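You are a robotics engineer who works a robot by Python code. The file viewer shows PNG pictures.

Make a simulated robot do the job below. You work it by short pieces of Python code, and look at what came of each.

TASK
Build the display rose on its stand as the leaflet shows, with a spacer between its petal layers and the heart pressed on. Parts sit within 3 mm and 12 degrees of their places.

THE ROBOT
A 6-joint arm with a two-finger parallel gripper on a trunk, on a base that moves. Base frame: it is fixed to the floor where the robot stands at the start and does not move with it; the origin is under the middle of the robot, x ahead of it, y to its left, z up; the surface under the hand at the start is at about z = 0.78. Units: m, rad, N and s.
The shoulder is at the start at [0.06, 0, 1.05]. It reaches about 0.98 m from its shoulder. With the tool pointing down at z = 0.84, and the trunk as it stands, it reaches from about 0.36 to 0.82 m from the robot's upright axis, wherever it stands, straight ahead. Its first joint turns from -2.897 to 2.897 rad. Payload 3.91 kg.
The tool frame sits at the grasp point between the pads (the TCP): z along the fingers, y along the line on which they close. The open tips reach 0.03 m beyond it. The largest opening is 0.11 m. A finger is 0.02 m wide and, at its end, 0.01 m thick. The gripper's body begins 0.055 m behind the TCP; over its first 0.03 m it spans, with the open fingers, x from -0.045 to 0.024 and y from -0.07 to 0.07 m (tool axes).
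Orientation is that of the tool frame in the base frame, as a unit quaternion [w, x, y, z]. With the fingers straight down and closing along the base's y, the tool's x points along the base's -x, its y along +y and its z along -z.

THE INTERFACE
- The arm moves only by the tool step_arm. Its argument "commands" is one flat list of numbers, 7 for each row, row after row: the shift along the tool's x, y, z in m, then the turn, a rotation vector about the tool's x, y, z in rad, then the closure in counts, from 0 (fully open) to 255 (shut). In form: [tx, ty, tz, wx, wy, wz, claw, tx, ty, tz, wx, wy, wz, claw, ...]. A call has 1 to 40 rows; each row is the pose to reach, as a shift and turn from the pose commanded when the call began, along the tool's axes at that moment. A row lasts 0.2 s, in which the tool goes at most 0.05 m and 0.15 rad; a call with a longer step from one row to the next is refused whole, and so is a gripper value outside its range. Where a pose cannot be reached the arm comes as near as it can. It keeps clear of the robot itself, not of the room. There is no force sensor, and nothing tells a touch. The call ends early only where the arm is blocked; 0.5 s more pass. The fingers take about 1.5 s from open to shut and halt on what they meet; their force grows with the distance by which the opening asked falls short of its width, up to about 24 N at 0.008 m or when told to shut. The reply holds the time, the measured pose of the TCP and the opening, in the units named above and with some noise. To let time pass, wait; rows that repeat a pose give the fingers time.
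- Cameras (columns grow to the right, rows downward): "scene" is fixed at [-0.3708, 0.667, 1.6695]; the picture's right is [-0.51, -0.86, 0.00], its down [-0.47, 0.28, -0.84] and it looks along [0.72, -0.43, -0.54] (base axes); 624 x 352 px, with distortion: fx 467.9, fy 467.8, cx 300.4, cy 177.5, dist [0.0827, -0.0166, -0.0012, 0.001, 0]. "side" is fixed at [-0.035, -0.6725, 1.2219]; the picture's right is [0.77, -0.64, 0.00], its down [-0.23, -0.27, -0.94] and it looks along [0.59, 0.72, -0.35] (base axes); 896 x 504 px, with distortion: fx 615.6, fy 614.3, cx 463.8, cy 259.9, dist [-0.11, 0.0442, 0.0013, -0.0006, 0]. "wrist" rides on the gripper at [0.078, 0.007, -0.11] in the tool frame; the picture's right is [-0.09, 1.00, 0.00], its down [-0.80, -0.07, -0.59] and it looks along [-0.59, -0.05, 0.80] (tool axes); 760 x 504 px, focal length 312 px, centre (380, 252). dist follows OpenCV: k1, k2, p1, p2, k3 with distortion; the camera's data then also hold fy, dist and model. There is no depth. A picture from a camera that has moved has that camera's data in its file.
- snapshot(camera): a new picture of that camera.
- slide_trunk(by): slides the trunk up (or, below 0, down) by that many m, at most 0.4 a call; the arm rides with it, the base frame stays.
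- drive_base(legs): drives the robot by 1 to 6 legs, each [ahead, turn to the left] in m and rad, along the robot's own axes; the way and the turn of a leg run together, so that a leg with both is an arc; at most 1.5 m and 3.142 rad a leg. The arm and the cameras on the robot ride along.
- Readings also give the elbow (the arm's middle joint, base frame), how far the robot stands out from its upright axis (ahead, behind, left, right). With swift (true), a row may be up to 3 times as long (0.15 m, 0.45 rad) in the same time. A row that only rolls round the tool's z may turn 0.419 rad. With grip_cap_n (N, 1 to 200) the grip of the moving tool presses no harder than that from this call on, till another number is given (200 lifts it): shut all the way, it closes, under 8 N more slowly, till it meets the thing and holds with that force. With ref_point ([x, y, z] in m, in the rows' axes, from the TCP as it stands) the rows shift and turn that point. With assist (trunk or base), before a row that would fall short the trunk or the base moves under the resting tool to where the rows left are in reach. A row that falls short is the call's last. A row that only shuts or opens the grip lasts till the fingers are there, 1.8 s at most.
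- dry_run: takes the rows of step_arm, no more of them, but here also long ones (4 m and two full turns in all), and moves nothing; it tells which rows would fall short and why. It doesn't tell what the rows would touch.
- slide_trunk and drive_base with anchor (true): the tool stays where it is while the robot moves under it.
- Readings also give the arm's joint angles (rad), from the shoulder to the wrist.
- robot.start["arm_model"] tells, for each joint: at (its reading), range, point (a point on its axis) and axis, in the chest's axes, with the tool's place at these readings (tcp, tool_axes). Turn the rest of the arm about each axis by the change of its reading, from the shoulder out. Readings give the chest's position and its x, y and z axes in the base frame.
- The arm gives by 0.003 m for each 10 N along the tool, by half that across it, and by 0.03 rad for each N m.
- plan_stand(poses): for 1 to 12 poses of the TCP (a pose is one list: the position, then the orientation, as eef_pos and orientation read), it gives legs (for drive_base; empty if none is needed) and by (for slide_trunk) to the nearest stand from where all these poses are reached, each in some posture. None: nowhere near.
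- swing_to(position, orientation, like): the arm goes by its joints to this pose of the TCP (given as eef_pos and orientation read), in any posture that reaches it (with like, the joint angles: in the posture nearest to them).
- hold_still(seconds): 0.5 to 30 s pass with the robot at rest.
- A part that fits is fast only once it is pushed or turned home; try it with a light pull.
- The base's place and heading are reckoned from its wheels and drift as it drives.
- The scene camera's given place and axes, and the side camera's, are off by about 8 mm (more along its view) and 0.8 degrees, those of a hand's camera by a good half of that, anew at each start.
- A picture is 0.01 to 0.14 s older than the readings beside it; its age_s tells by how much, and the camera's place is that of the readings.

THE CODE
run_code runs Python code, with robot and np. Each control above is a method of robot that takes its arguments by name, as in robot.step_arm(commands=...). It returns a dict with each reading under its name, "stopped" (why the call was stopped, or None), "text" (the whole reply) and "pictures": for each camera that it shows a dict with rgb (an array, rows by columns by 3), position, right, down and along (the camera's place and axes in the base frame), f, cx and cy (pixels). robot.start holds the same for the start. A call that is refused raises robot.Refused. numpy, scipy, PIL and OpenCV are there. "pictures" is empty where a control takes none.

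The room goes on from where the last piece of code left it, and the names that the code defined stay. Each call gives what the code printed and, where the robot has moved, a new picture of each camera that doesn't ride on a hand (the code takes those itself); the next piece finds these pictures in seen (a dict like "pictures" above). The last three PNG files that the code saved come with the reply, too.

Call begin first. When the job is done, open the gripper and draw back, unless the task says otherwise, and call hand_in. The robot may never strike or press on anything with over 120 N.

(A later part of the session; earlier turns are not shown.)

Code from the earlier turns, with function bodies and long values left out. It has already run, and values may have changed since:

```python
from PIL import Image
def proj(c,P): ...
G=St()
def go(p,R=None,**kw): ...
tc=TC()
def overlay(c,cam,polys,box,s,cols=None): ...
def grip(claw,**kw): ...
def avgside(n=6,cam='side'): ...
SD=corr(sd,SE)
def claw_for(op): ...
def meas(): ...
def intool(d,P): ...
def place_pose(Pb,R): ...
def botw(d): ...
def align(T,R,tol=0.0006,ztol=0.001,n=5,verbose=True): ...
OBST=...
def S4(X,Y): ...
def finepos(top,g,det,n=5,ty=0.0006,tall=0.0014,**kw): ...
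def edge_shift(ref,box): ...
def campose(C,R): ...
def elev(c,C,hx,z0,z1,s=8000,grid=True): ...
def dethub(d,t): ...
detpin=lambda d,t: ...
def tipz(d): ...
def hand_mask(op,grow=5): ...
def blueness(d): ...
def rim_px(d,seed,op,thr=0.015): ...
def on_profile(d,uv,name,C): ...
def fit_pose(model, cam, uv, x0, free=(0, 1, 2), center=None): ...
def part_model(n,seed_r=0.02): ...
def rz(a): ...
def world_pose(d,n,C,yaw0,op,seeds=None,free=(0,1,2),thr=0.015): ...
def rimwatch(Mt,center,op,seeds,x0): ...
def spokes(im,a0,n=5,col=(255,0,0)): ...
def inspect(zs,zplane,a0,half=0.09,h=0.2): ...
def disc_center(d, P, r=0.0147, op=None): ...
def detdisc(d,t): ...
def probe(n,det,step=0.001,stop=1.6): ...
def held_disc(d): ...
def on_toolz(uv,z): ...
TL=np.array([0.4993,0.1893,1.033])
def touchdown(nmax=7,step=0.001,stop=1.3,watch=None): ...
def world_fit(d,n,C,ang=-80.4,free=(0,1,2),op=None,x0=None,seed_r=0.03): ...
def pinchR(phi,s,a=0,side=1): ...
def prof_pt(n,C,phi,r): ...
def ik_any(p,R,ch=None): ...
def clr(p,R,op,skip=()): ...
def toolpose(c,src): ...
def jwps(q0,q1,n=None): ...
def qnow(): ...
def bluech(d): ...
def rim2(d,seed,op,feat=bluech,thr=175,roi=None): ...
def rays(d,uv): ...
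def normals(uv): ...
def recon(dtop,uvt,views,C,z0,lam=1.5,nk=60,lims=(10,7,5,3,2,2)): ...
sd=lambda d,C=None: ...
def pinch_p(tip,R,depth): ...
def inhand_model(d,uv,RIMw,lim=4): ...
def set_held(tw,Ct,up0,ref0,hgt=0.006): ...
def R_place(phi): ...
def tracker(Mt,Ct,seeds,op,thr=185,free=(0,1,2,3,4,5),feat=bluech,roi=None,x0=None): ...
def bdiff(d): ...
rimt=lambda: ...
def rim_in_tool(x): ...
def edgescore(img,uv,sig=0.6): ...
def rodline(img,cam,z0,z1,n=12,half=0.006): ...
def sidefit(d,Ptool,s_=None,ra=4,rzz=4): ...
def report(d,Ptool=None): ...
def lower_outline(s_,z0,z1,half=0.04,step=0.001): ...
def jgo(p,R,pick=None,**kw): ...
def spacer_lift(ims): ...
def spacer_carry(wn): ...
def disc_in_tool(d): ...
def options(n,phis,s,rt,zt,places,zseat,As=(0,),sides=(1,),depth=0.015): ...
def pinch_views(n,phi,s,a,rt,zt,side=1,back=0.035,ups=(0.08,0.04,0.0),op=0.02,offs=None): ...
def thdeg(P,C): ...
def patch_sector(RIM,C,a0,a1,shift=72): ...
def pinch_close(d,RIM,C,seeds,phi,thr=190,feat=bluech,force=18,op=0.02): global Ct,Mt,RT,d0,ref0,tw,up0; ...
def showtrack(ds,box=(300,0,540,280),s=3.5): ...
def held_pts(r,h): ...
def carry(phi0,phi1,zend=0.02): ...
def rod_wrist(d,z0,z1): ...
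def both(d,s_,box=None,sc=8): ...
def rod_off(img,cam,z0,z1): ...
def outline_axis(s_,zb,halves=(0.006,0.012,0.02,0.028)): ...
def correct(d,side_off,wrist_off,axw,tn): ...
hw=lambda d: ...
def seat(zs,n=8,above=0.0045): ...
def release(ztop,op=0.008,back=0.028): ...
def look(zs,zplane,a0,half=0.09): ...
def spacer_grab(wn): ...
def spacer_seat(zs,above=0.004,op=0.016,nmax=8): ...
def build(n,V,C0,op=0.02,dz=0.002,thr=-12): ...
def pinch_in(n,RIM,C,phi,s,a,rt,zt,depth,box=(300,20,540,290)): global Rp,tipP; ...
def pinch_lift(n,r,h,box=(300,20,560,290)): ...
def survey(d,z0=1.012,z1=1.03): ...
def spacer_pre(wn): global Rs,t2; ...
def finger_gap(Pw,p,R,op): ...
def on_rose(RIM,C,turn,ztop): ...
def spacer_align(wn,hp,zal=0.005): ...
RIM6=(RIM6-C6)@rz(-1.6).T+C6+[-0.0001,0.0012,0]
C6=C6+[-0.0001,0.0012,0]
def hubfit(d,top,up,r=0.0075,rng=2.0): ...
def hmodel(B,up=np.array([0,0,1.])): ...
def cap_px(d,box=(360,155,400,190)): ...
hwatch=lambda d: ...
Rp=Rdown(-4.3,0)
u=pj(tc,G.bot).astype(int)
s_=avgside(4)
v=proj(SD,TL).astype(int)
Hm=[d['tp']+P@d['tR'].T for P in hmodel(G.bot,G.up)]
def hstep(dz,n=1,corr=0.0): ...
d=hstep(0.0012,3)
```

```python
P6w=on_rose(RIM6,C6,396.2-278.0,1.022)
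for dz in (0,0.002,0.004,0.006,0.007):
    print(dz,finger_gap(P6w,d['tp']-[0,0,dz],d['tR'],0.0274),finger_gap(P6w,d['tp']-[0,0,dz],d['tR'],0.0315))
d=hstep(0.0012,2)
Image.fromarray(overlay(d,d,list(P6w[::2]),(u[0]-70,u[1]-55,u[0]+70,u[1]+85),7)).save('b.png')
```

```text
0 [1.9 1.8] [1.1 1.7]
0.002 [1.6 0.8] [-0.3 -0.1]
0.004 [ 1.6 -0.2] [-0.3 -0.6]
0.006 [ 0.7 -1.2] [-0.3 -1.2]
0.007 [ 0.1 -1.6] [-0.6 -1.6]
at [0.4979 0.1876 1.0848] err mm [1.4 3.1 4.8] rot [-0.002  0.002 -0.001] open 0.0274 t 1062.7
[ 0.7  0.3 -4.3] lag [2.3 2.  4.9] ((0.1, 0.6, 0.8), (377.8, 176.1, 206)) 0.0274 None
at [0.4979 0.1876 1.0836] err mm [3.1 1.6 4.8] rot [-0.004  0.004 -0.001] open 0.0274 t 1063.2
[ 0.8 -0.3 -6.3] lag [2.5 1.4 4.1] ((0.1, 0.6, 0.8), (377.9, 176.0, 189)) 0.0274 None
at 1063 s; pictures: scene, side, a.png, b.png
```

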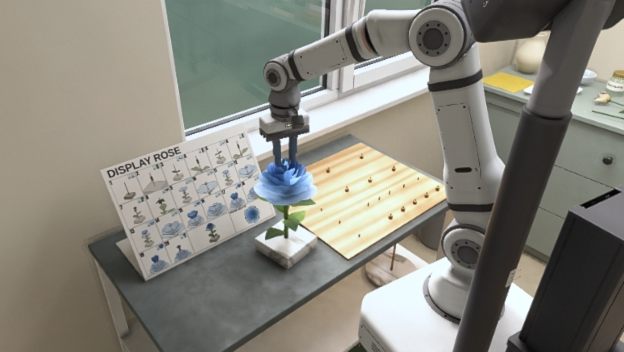

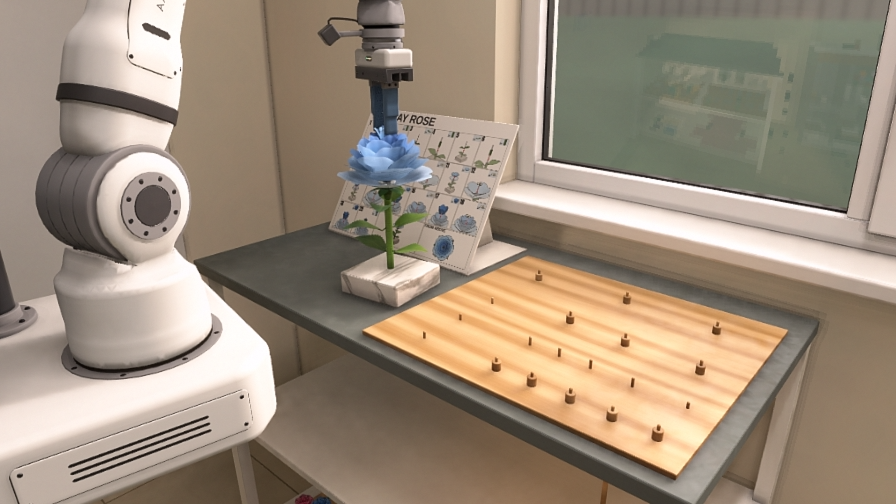

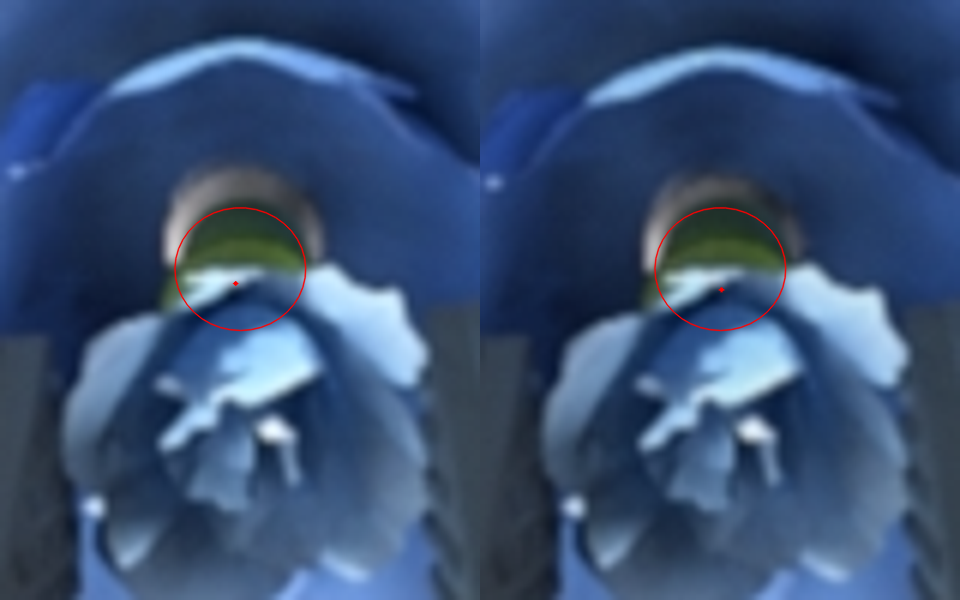

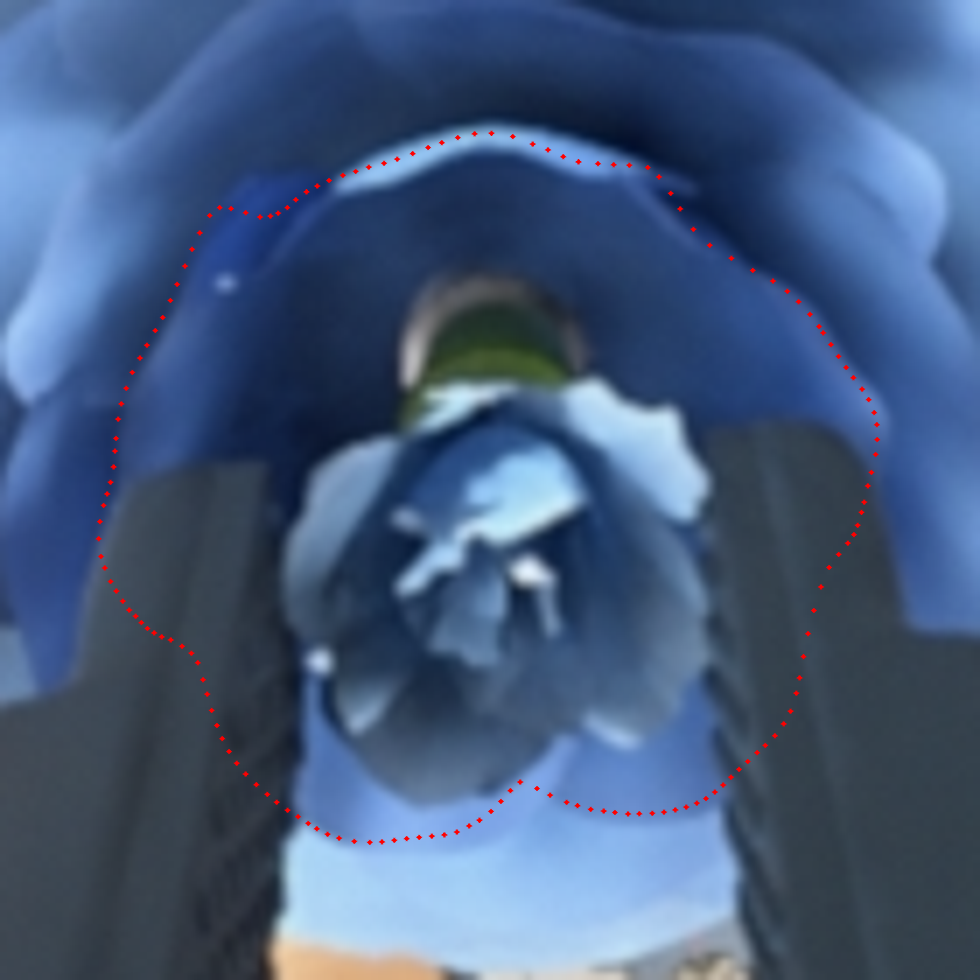

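```python
d_pre=d
go(G.p+[0,0,0.0032],v=0.002,hold=1,quiet=True); d=meas()
print(((botw(d)-TL)*1000).round(1),'lag',((botw(d)-(G.p+G.R@G.bot))*1000).round(1),hwatch(d))
print(grip(claw_for(0.0310))); robot.hold_still(seconds=0.5); da=meas(); print(((botw(da)-TL)*1000).round(1),hwatch(da),G.last['opening'])
go(G.p+[0,0,0.006],v=0.002,hold=1,quiet=True); db=meas(); print(((botw(db)-TL)*1000).round(1),hwatch(db),G.last['opening'])
def hw_(z): return hmodel(np.r_[TL[:2],z])
Image.fromarray(np.hstack([overlay(x,x,list(P6w[::3])+hw_(TL[2]-0.006),(u[0]-65,u[1]-55,u[0]+65,u[1]+85),5) for x in(d,da,db)])).save('a.png')
```

```text
[ 0.8 -0.2 -6.4] lag [2.4 1.5 0.8] ((0.1, 0.6, 0.8), (377.8, 176.0, 193))
0.0315
[ 0.9 -0.2 -6.4] ((-0.1, 0.5, 0.82), (377.8, 175.7, 208)) 0.0315
[0.  0.3 0. ] ((-0.3, -5.1, 0.76), (377.5, 171.5, 164)) 0.0315
at 1066 s; pictures: scene, side, a.png
```

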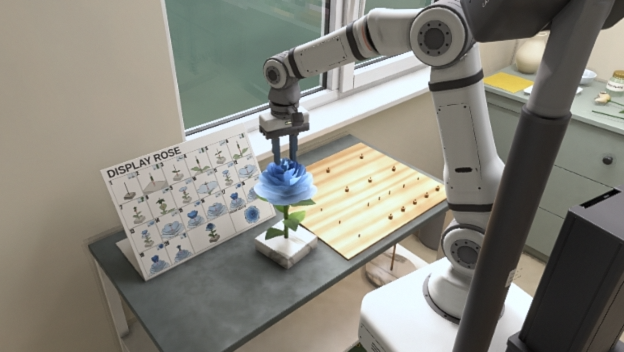

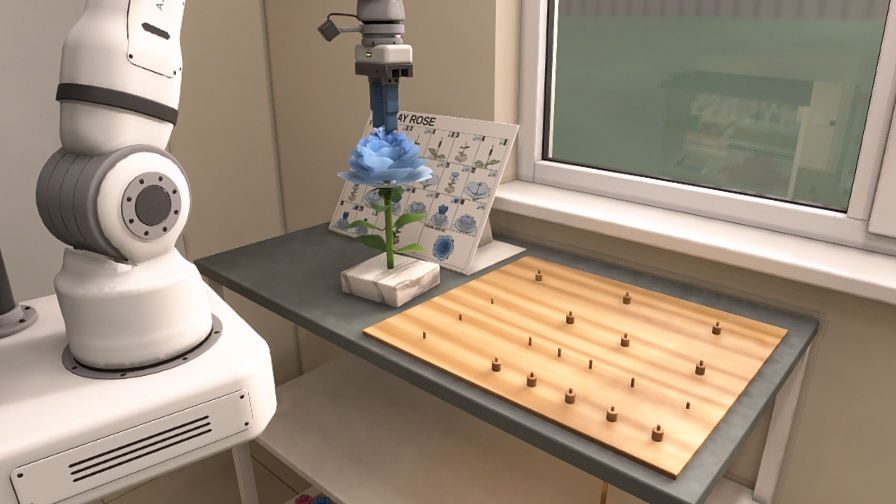

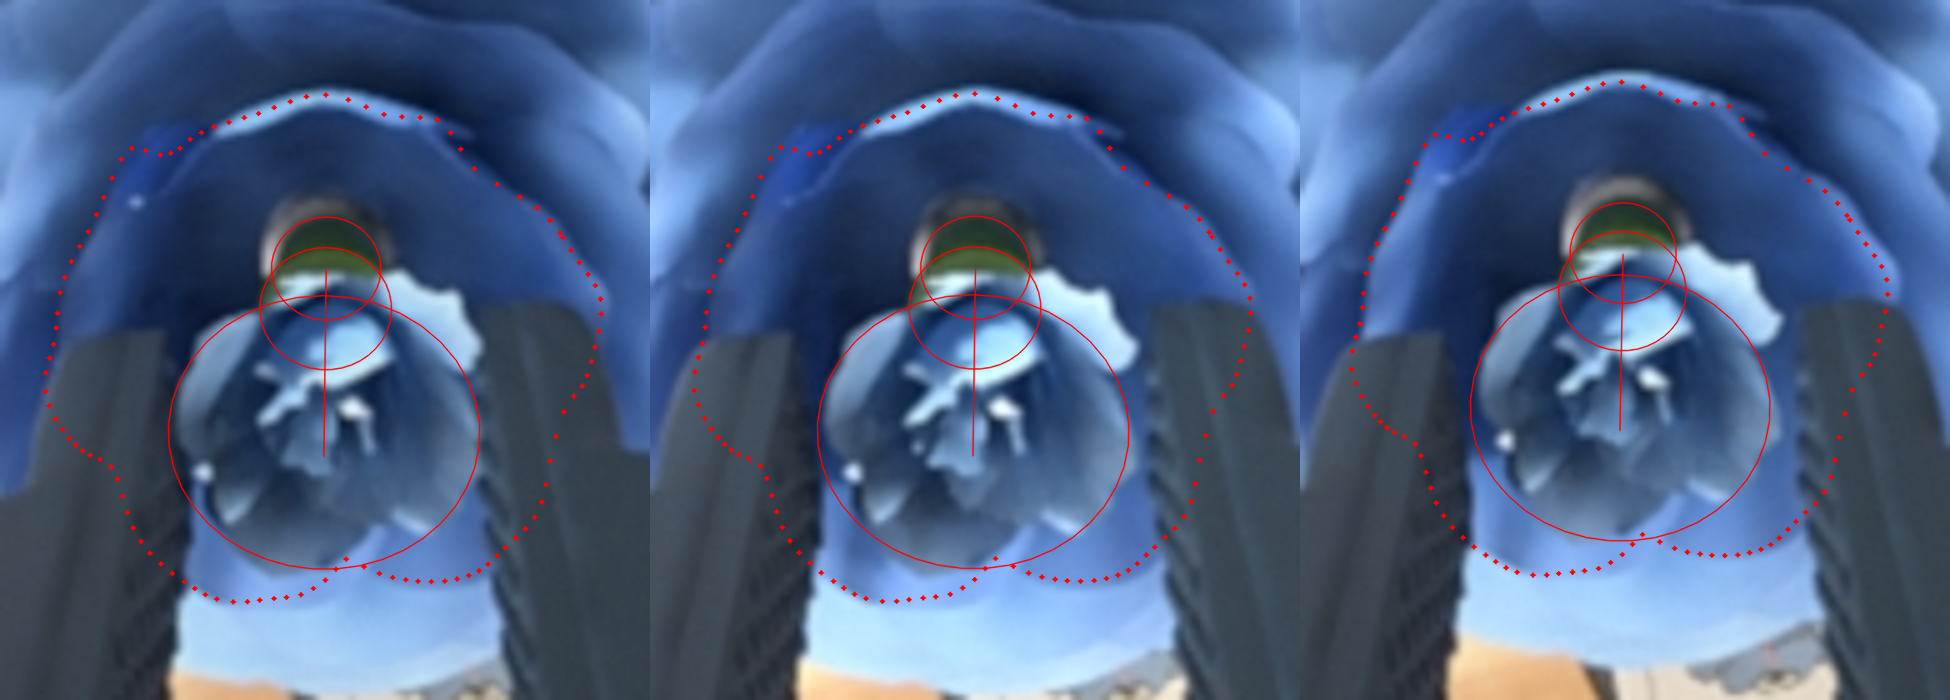

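```python
go(G.p+[0,0,0.015],v=0.004,hold=1,quiet=True); go(G.p+[0,0,0.04],v=0.012,hold=1,quiet=True)
p_press=G.p.copy()
OBST['rose']=(OBST['rose'][0],0.084,0.96,1.071); G.skip=set()
dH0=look([1.033,1.0686],1.063,0,half=0.035)
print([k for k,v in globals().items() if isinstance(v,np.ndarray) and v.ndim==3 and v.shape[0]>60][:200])
import os; print(sorted(os.listdir('.')))
```

```text
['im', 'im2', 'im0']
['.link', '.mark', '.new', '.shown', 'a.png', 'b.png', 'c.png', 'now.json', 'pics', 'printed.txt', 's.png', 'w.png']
at 1071 s; pictures: scene, side, a.png
```

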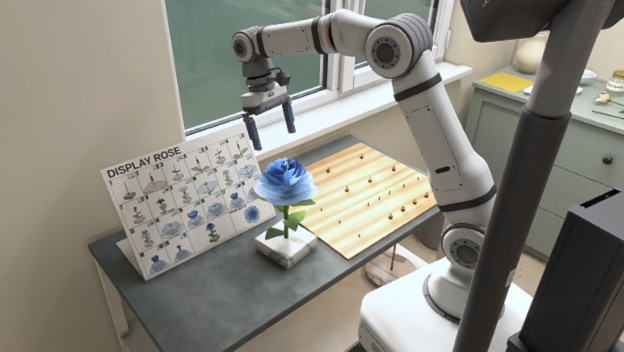

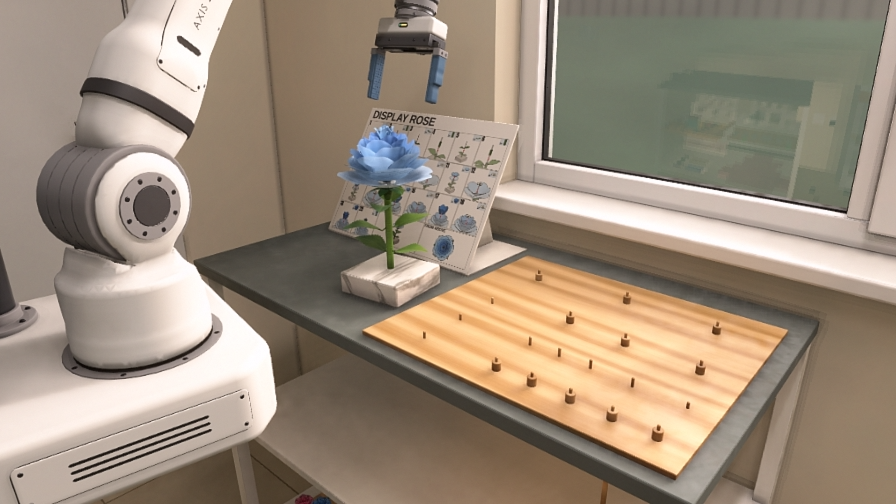

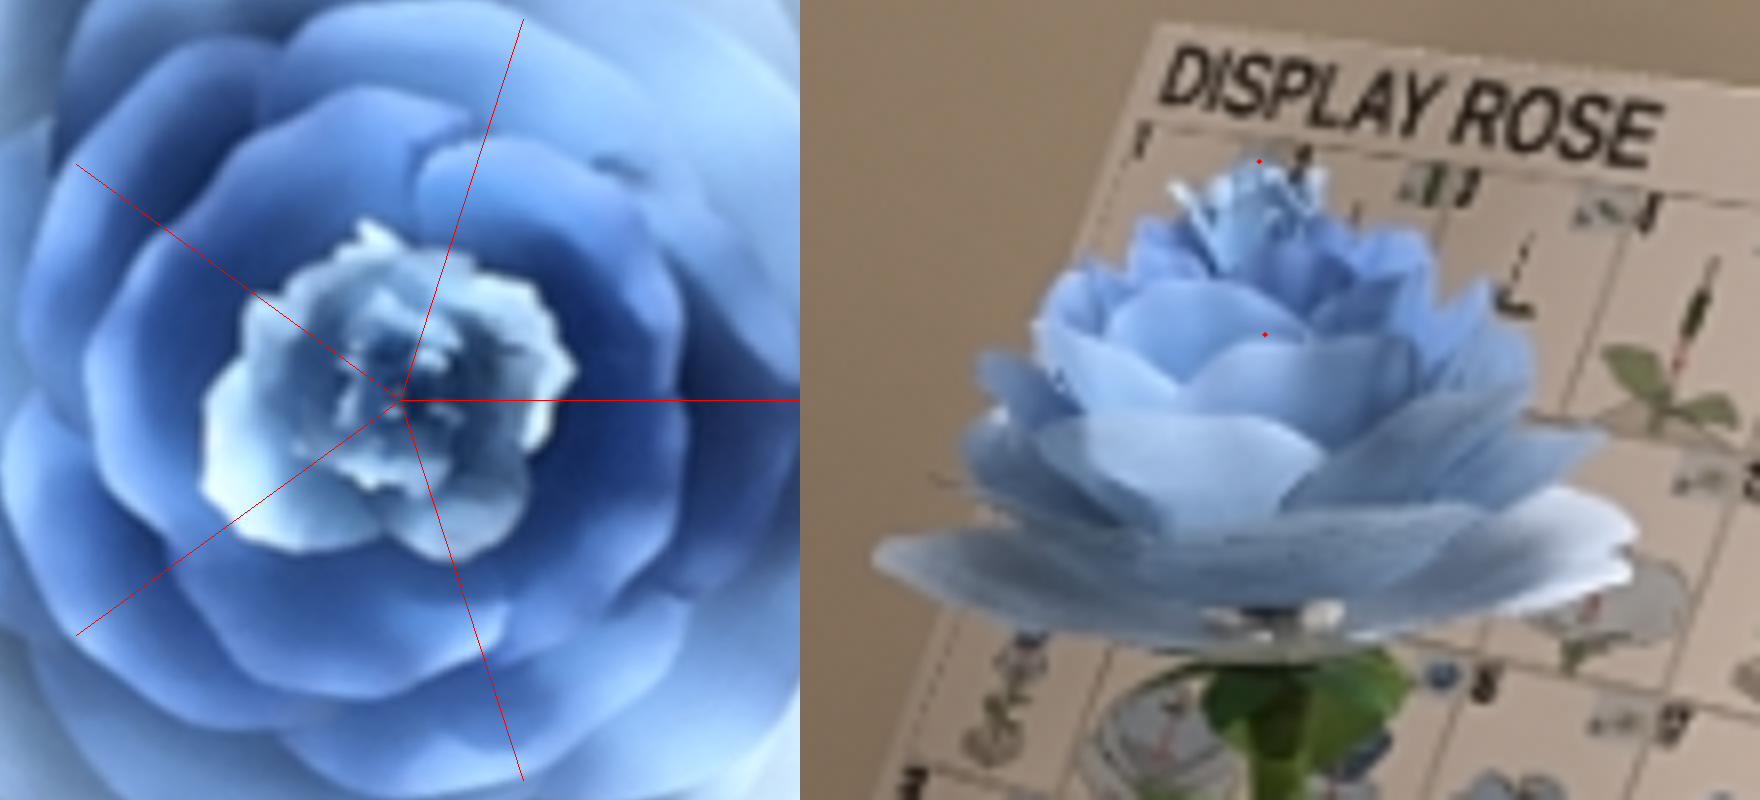

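```python
G.bot=np.array([0,0.00055,0.033]); G.held=np.zeros((0,3))
jgo(place_pose(np.r_[TL[:2],1.11],Rp),Rp,quiet=True)
print(grip(255,grip_cap_n=10))
G.skip={'rod','rose'}
go(place_pose(np.r_[TL[:2]-[0.002,0.0015],1.085],Rp),Rp,v=0.01,hold=1,quiet=True)
d=align(np.r_[TL[:2],1.074],Rp,n=5,tol=0.0006)
print('lag',((botw(d)-(G.p+G.R@G.bot))*1000).round(1))
s_=avgside(4); v=proj(SD,TL).astype(int)
Image.fromarray(np.hstack([overlay(d,d,list(P6w[::3])+hw_(TL[2]-0.0064),(u[0]-65,u[1]-60,u[0]+65,u[1]+80),6),overlay(s_,SD,[botw(d),TL],(v[0]-40,v[1]-55,v[0]+40,v[1]+29),10)])).save('a.png')
s_before=s_; d_before=d
```

```text
0.0001
  off [ -1.8   1.  -12.6] [  3. -11.  -1.]
  off [ 1.4 -0.2  0.7] [-4. -6. -2.]
  off [ 0.1 -0.9 -0.3] [ 0.  2. -2.]
at [0.4966 0.1877 1.1059] err mm [4.3 2.8 1.7] rot [-0.001  0.008  0.005] open 0.0001 t 1081.7
  off [-0.5 -0.9 -0.5] [ 1.  1. -2.]
at [0.4964 0.1874 1.1057] err mm [4.  3.  2.1] rot [-0.001  0.008  0.005] open 0.0001 t 1082.3
  off [-0.1 -0.8 -0.8] [ 1.  2. -2.]
  off [-0.2  0.7  0.7] [ 1.  2. -2.]
lag [2.8 0.9 0.8]
at 1083 s; pictures: scene, side, a.png
```

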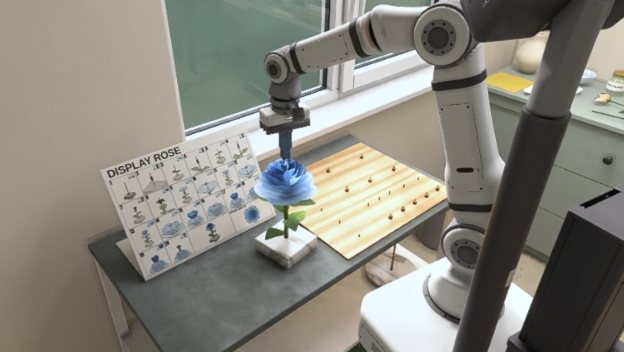

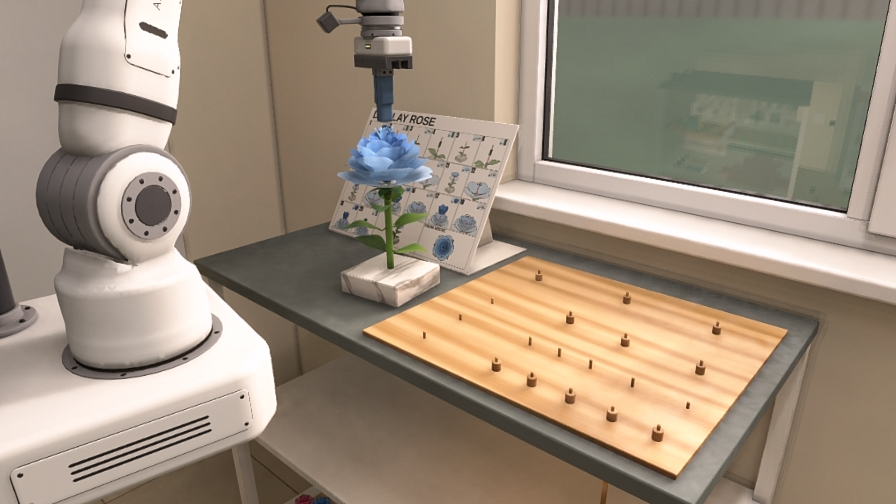

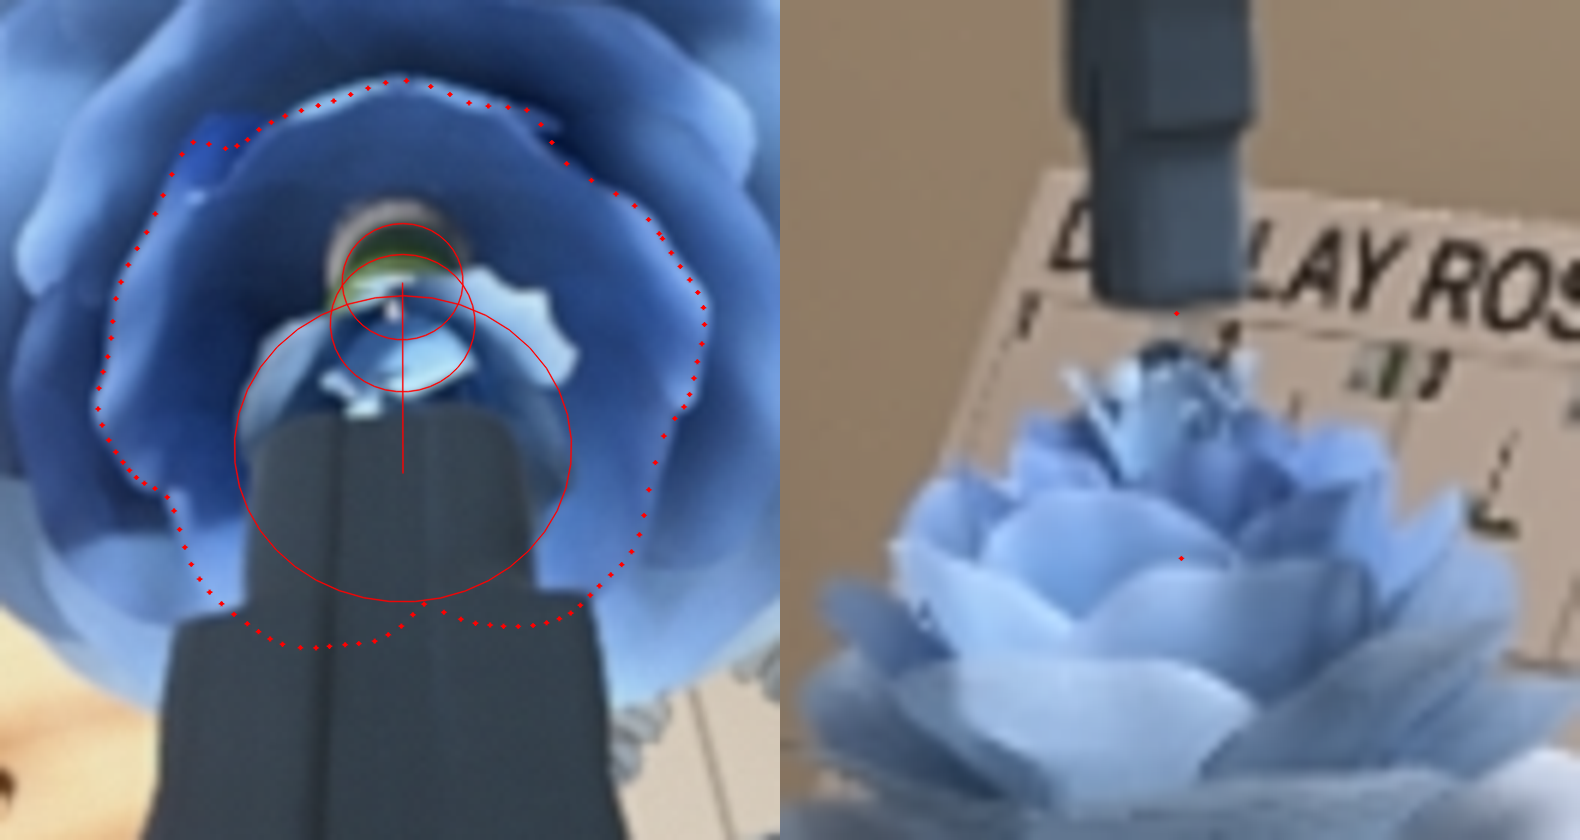

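```python
PL=[]
def pstep(dz,n=1,maxlag=8.5):
    ims=[]
    for i in range(n):
        go(G.p-[0,0,dz],v=0.002,hold=2,quiet=True); dd=[meas() for k in range(3)]; d=dd[-1]
        b=np.mean([botw(x) for x in dd],0); df=(b-(G.p+G.R@G.bot))*1000; PL.append((b[2],df[2]))
        print('tip z %.4f'%b[2],'xy',((b-TL)[:2]*1000).round(1),'lag',df.round(1),cap_px(d),G.last['opening'],G.last['stopped'])
        ims.append(np.vstack([overlay(d,d,list(P6w[::6]),(u[0]-40,u[1]-50,u[0]+40,u[1]+30),6),overlay(avgside(3),SD,[TL],(v[0]-30,v[1]-40,v[0]+30,v[1]+20),8)]))
        if df[2]>maxlag or G.last['stopped']: break
    Image.fromarray(np.hstack(ims[-4:])).save('a.png'); return d
d=pstep(0.002,4,maxlag=4)
```

```text
tip z 1.0713 xy [0.  0.1] lag [2.6 1.7 0.8] (377.6, 166.0, 151) 0.0001 None
tip z 1.0695 xy [-0.2  0.5] lag [2.3 2.1 1. ] (377.7, 167.4, 165) 0.0001 None
tip z 1.0672 xy [ 0.3 -0.2] lag [2.8 1.4 0.7] (377.9, 168.3, 172) 0.0001 None
tip z 1.0666 xy [-0.3 -0.3] lag [2.2 1.3 2. ] (377.3, 168.6, 158) 0.0001 None
at 1086 s; pictures: scene, side, a.png
```

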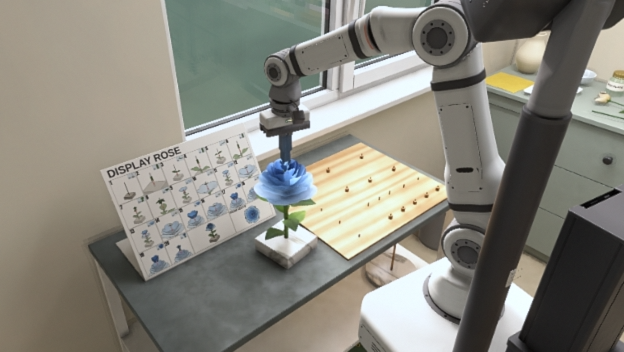

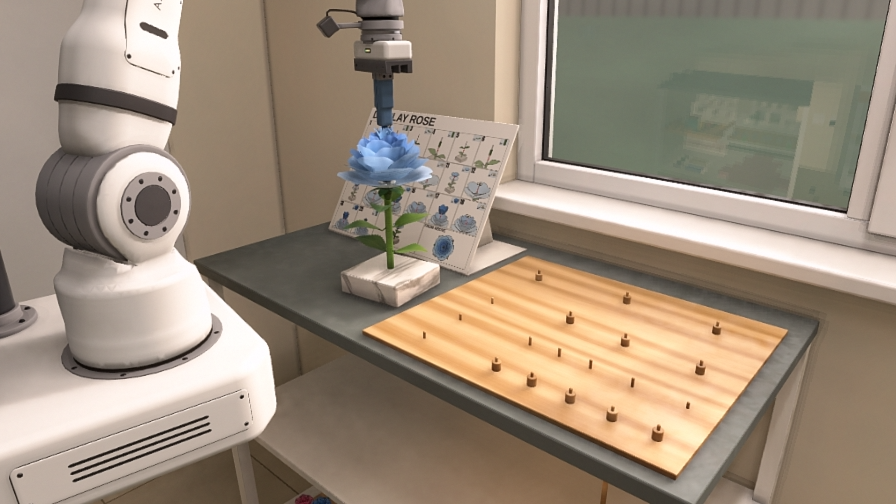

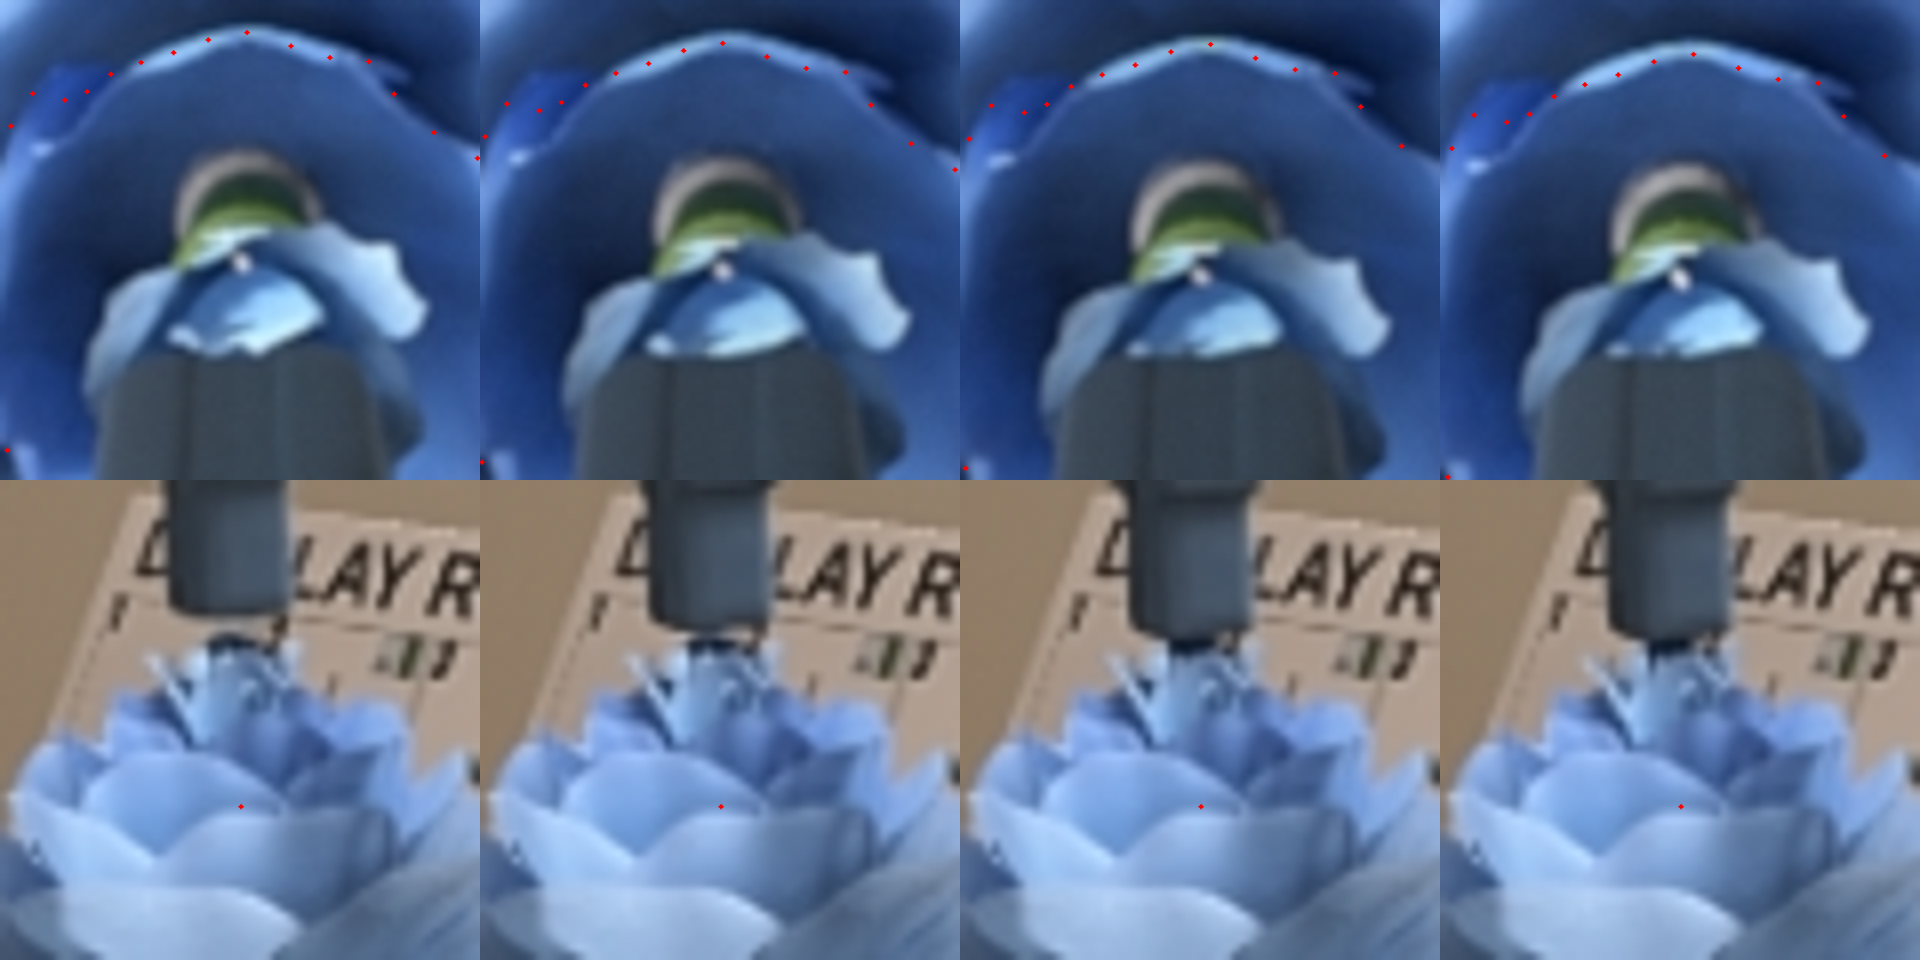

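```python
d=pstep(0.0015,7,maxlag=7.0)
```

```text
tip z 1.0672 xy [-1.   0.4] lag [1.5 2.  4.1] (377.3, 169.4, 132) 0.0001 None
tip z 1.0650 xy [-0.6  0.5] lag [2.  2.1 3.5] (377.1, 169.0, 135) 0.0001 None
tip z 1.0639 xy [-1.9  0. ] lag [0.6 1.6 3.9] (377.2, 169.4, 127) 0.0001 None
at [0.4964 0.1872 1.0915] err mm [1.9 0.7 4.7] rot [0.001 0.008 0.005] open 0.0001 t 1088.9
tip z 1.0638 xy [-1.7 -0.3] lag [0.9 1.3 5.2] (377.4, 169.2, 131) 0.0001 None
at [0.4964 0.1872 1.09  ] err mm [1.6 0.8 6.1] rot [0.    0.006 0.005] open 0.0001 t 1089.6
tip z 1.0632 xy [-1.3  0. ] lag [1.2 1.6 6.2] (377.3, 169.3, 125) 0.0001 None
at [0.4964 0.1872 1.0885] err mm [1.5 0.9 7.4] rot [0.004 0.004 0.003] open 0.0001 t 1090.3
tip z 1.0631 xy [-1.3 -0.3] lag [1.3 1.3 7.6] (377.1, 169.3, 127) 0.0001 None
at 1090 s; pictures: scene, side, a.png
```

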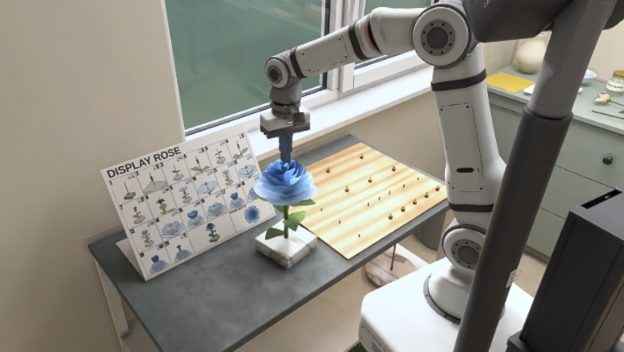

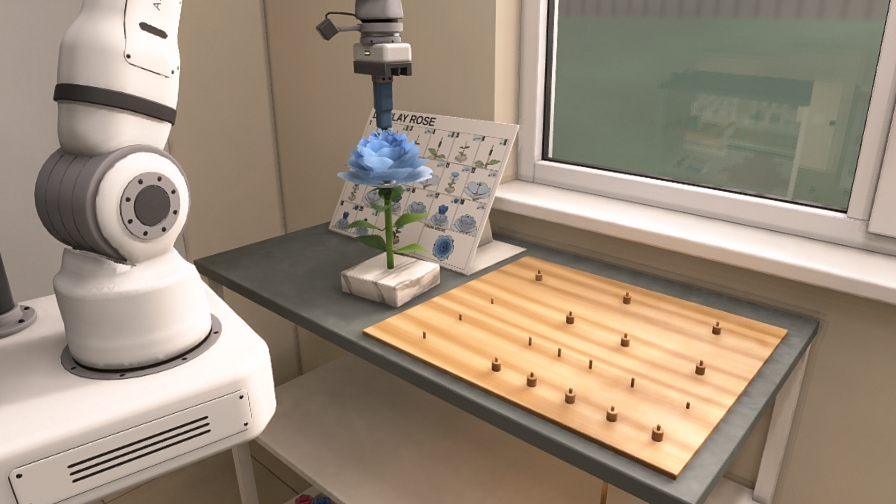

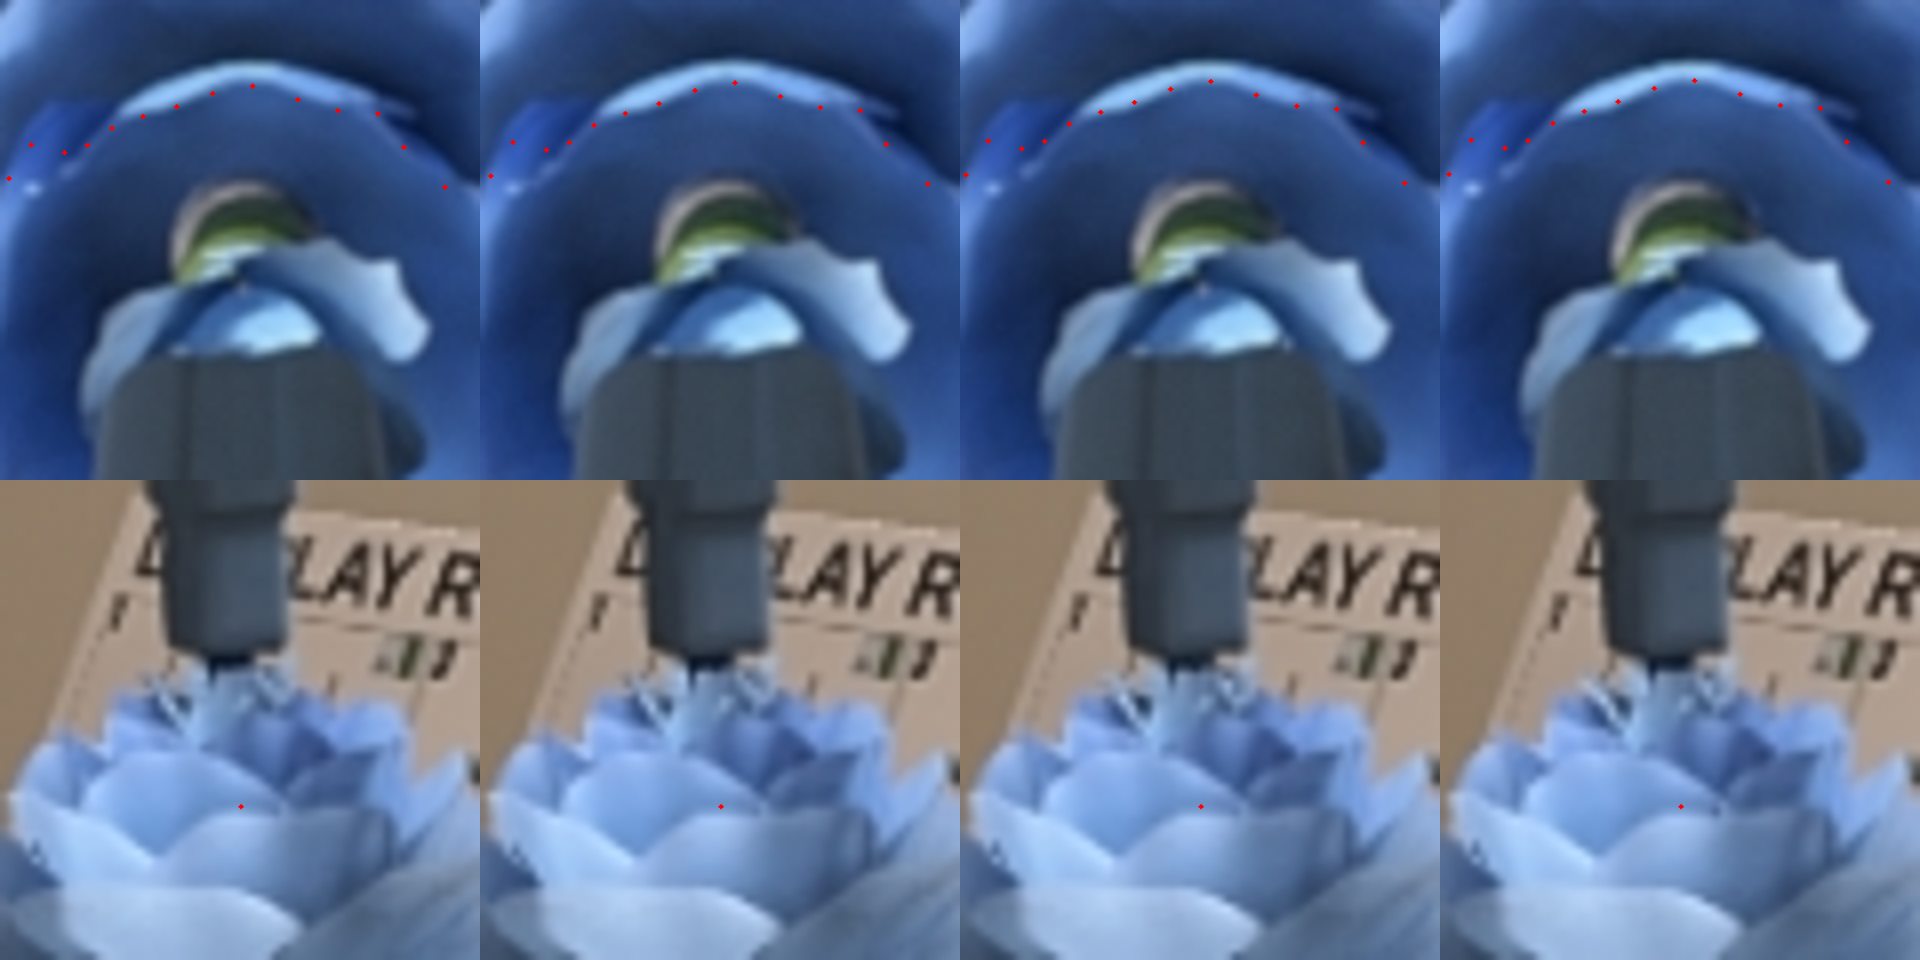

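```python
d=pstep(0.0015,1,maxlag=10.0)
go(G.p+[0,0,0.0075],v=0.002,hold=2,quiet=True); d=meas(); print(botw(d).round(4),((botw(d)-(G.p+G.R@G.bot))*1000).round(1))
go(G.p+[0,0,0.0105],v=0.003,hold=2,quiet=True); d=meas(); print(botw(d).round(4))
s_=avgside(4); s_after=s_; d_after=d
Image.fromarray(np.vstack([np.hstack([overlay(dd,dd,list(P6w[::3])+hw_(zz),(u[0]-65,u[1]-60,u[0]+65,u[1]+60),6),overlay(ss,SD,[botw(dd),TL],(v[0]-50,v[1]-42,v[0]+50,v[1]+30),10)]) for dd,ss,zz in((d_before,s_before,1.0266),(d_after,s_after,1.0226))])).save('b.png')
```

```text
at [0.4964 0.1872 1.087 ] err mm [1.4 0.9 8.9] rot [0.004 0.004 0.003] open 0.0001 t 1091.0
tip z 1.0631 xy [-1.2 -0.2] lag [1.3 1.4 9. ] (377.2, 169.3, 128) 0.0001 None
[0.4981 0.1889 1.0633] [1.4 1.2 1.8]
[0.4985 0.1895 1.0726]
at 1094 s; pictures: scene, side, a.png, b.png
```

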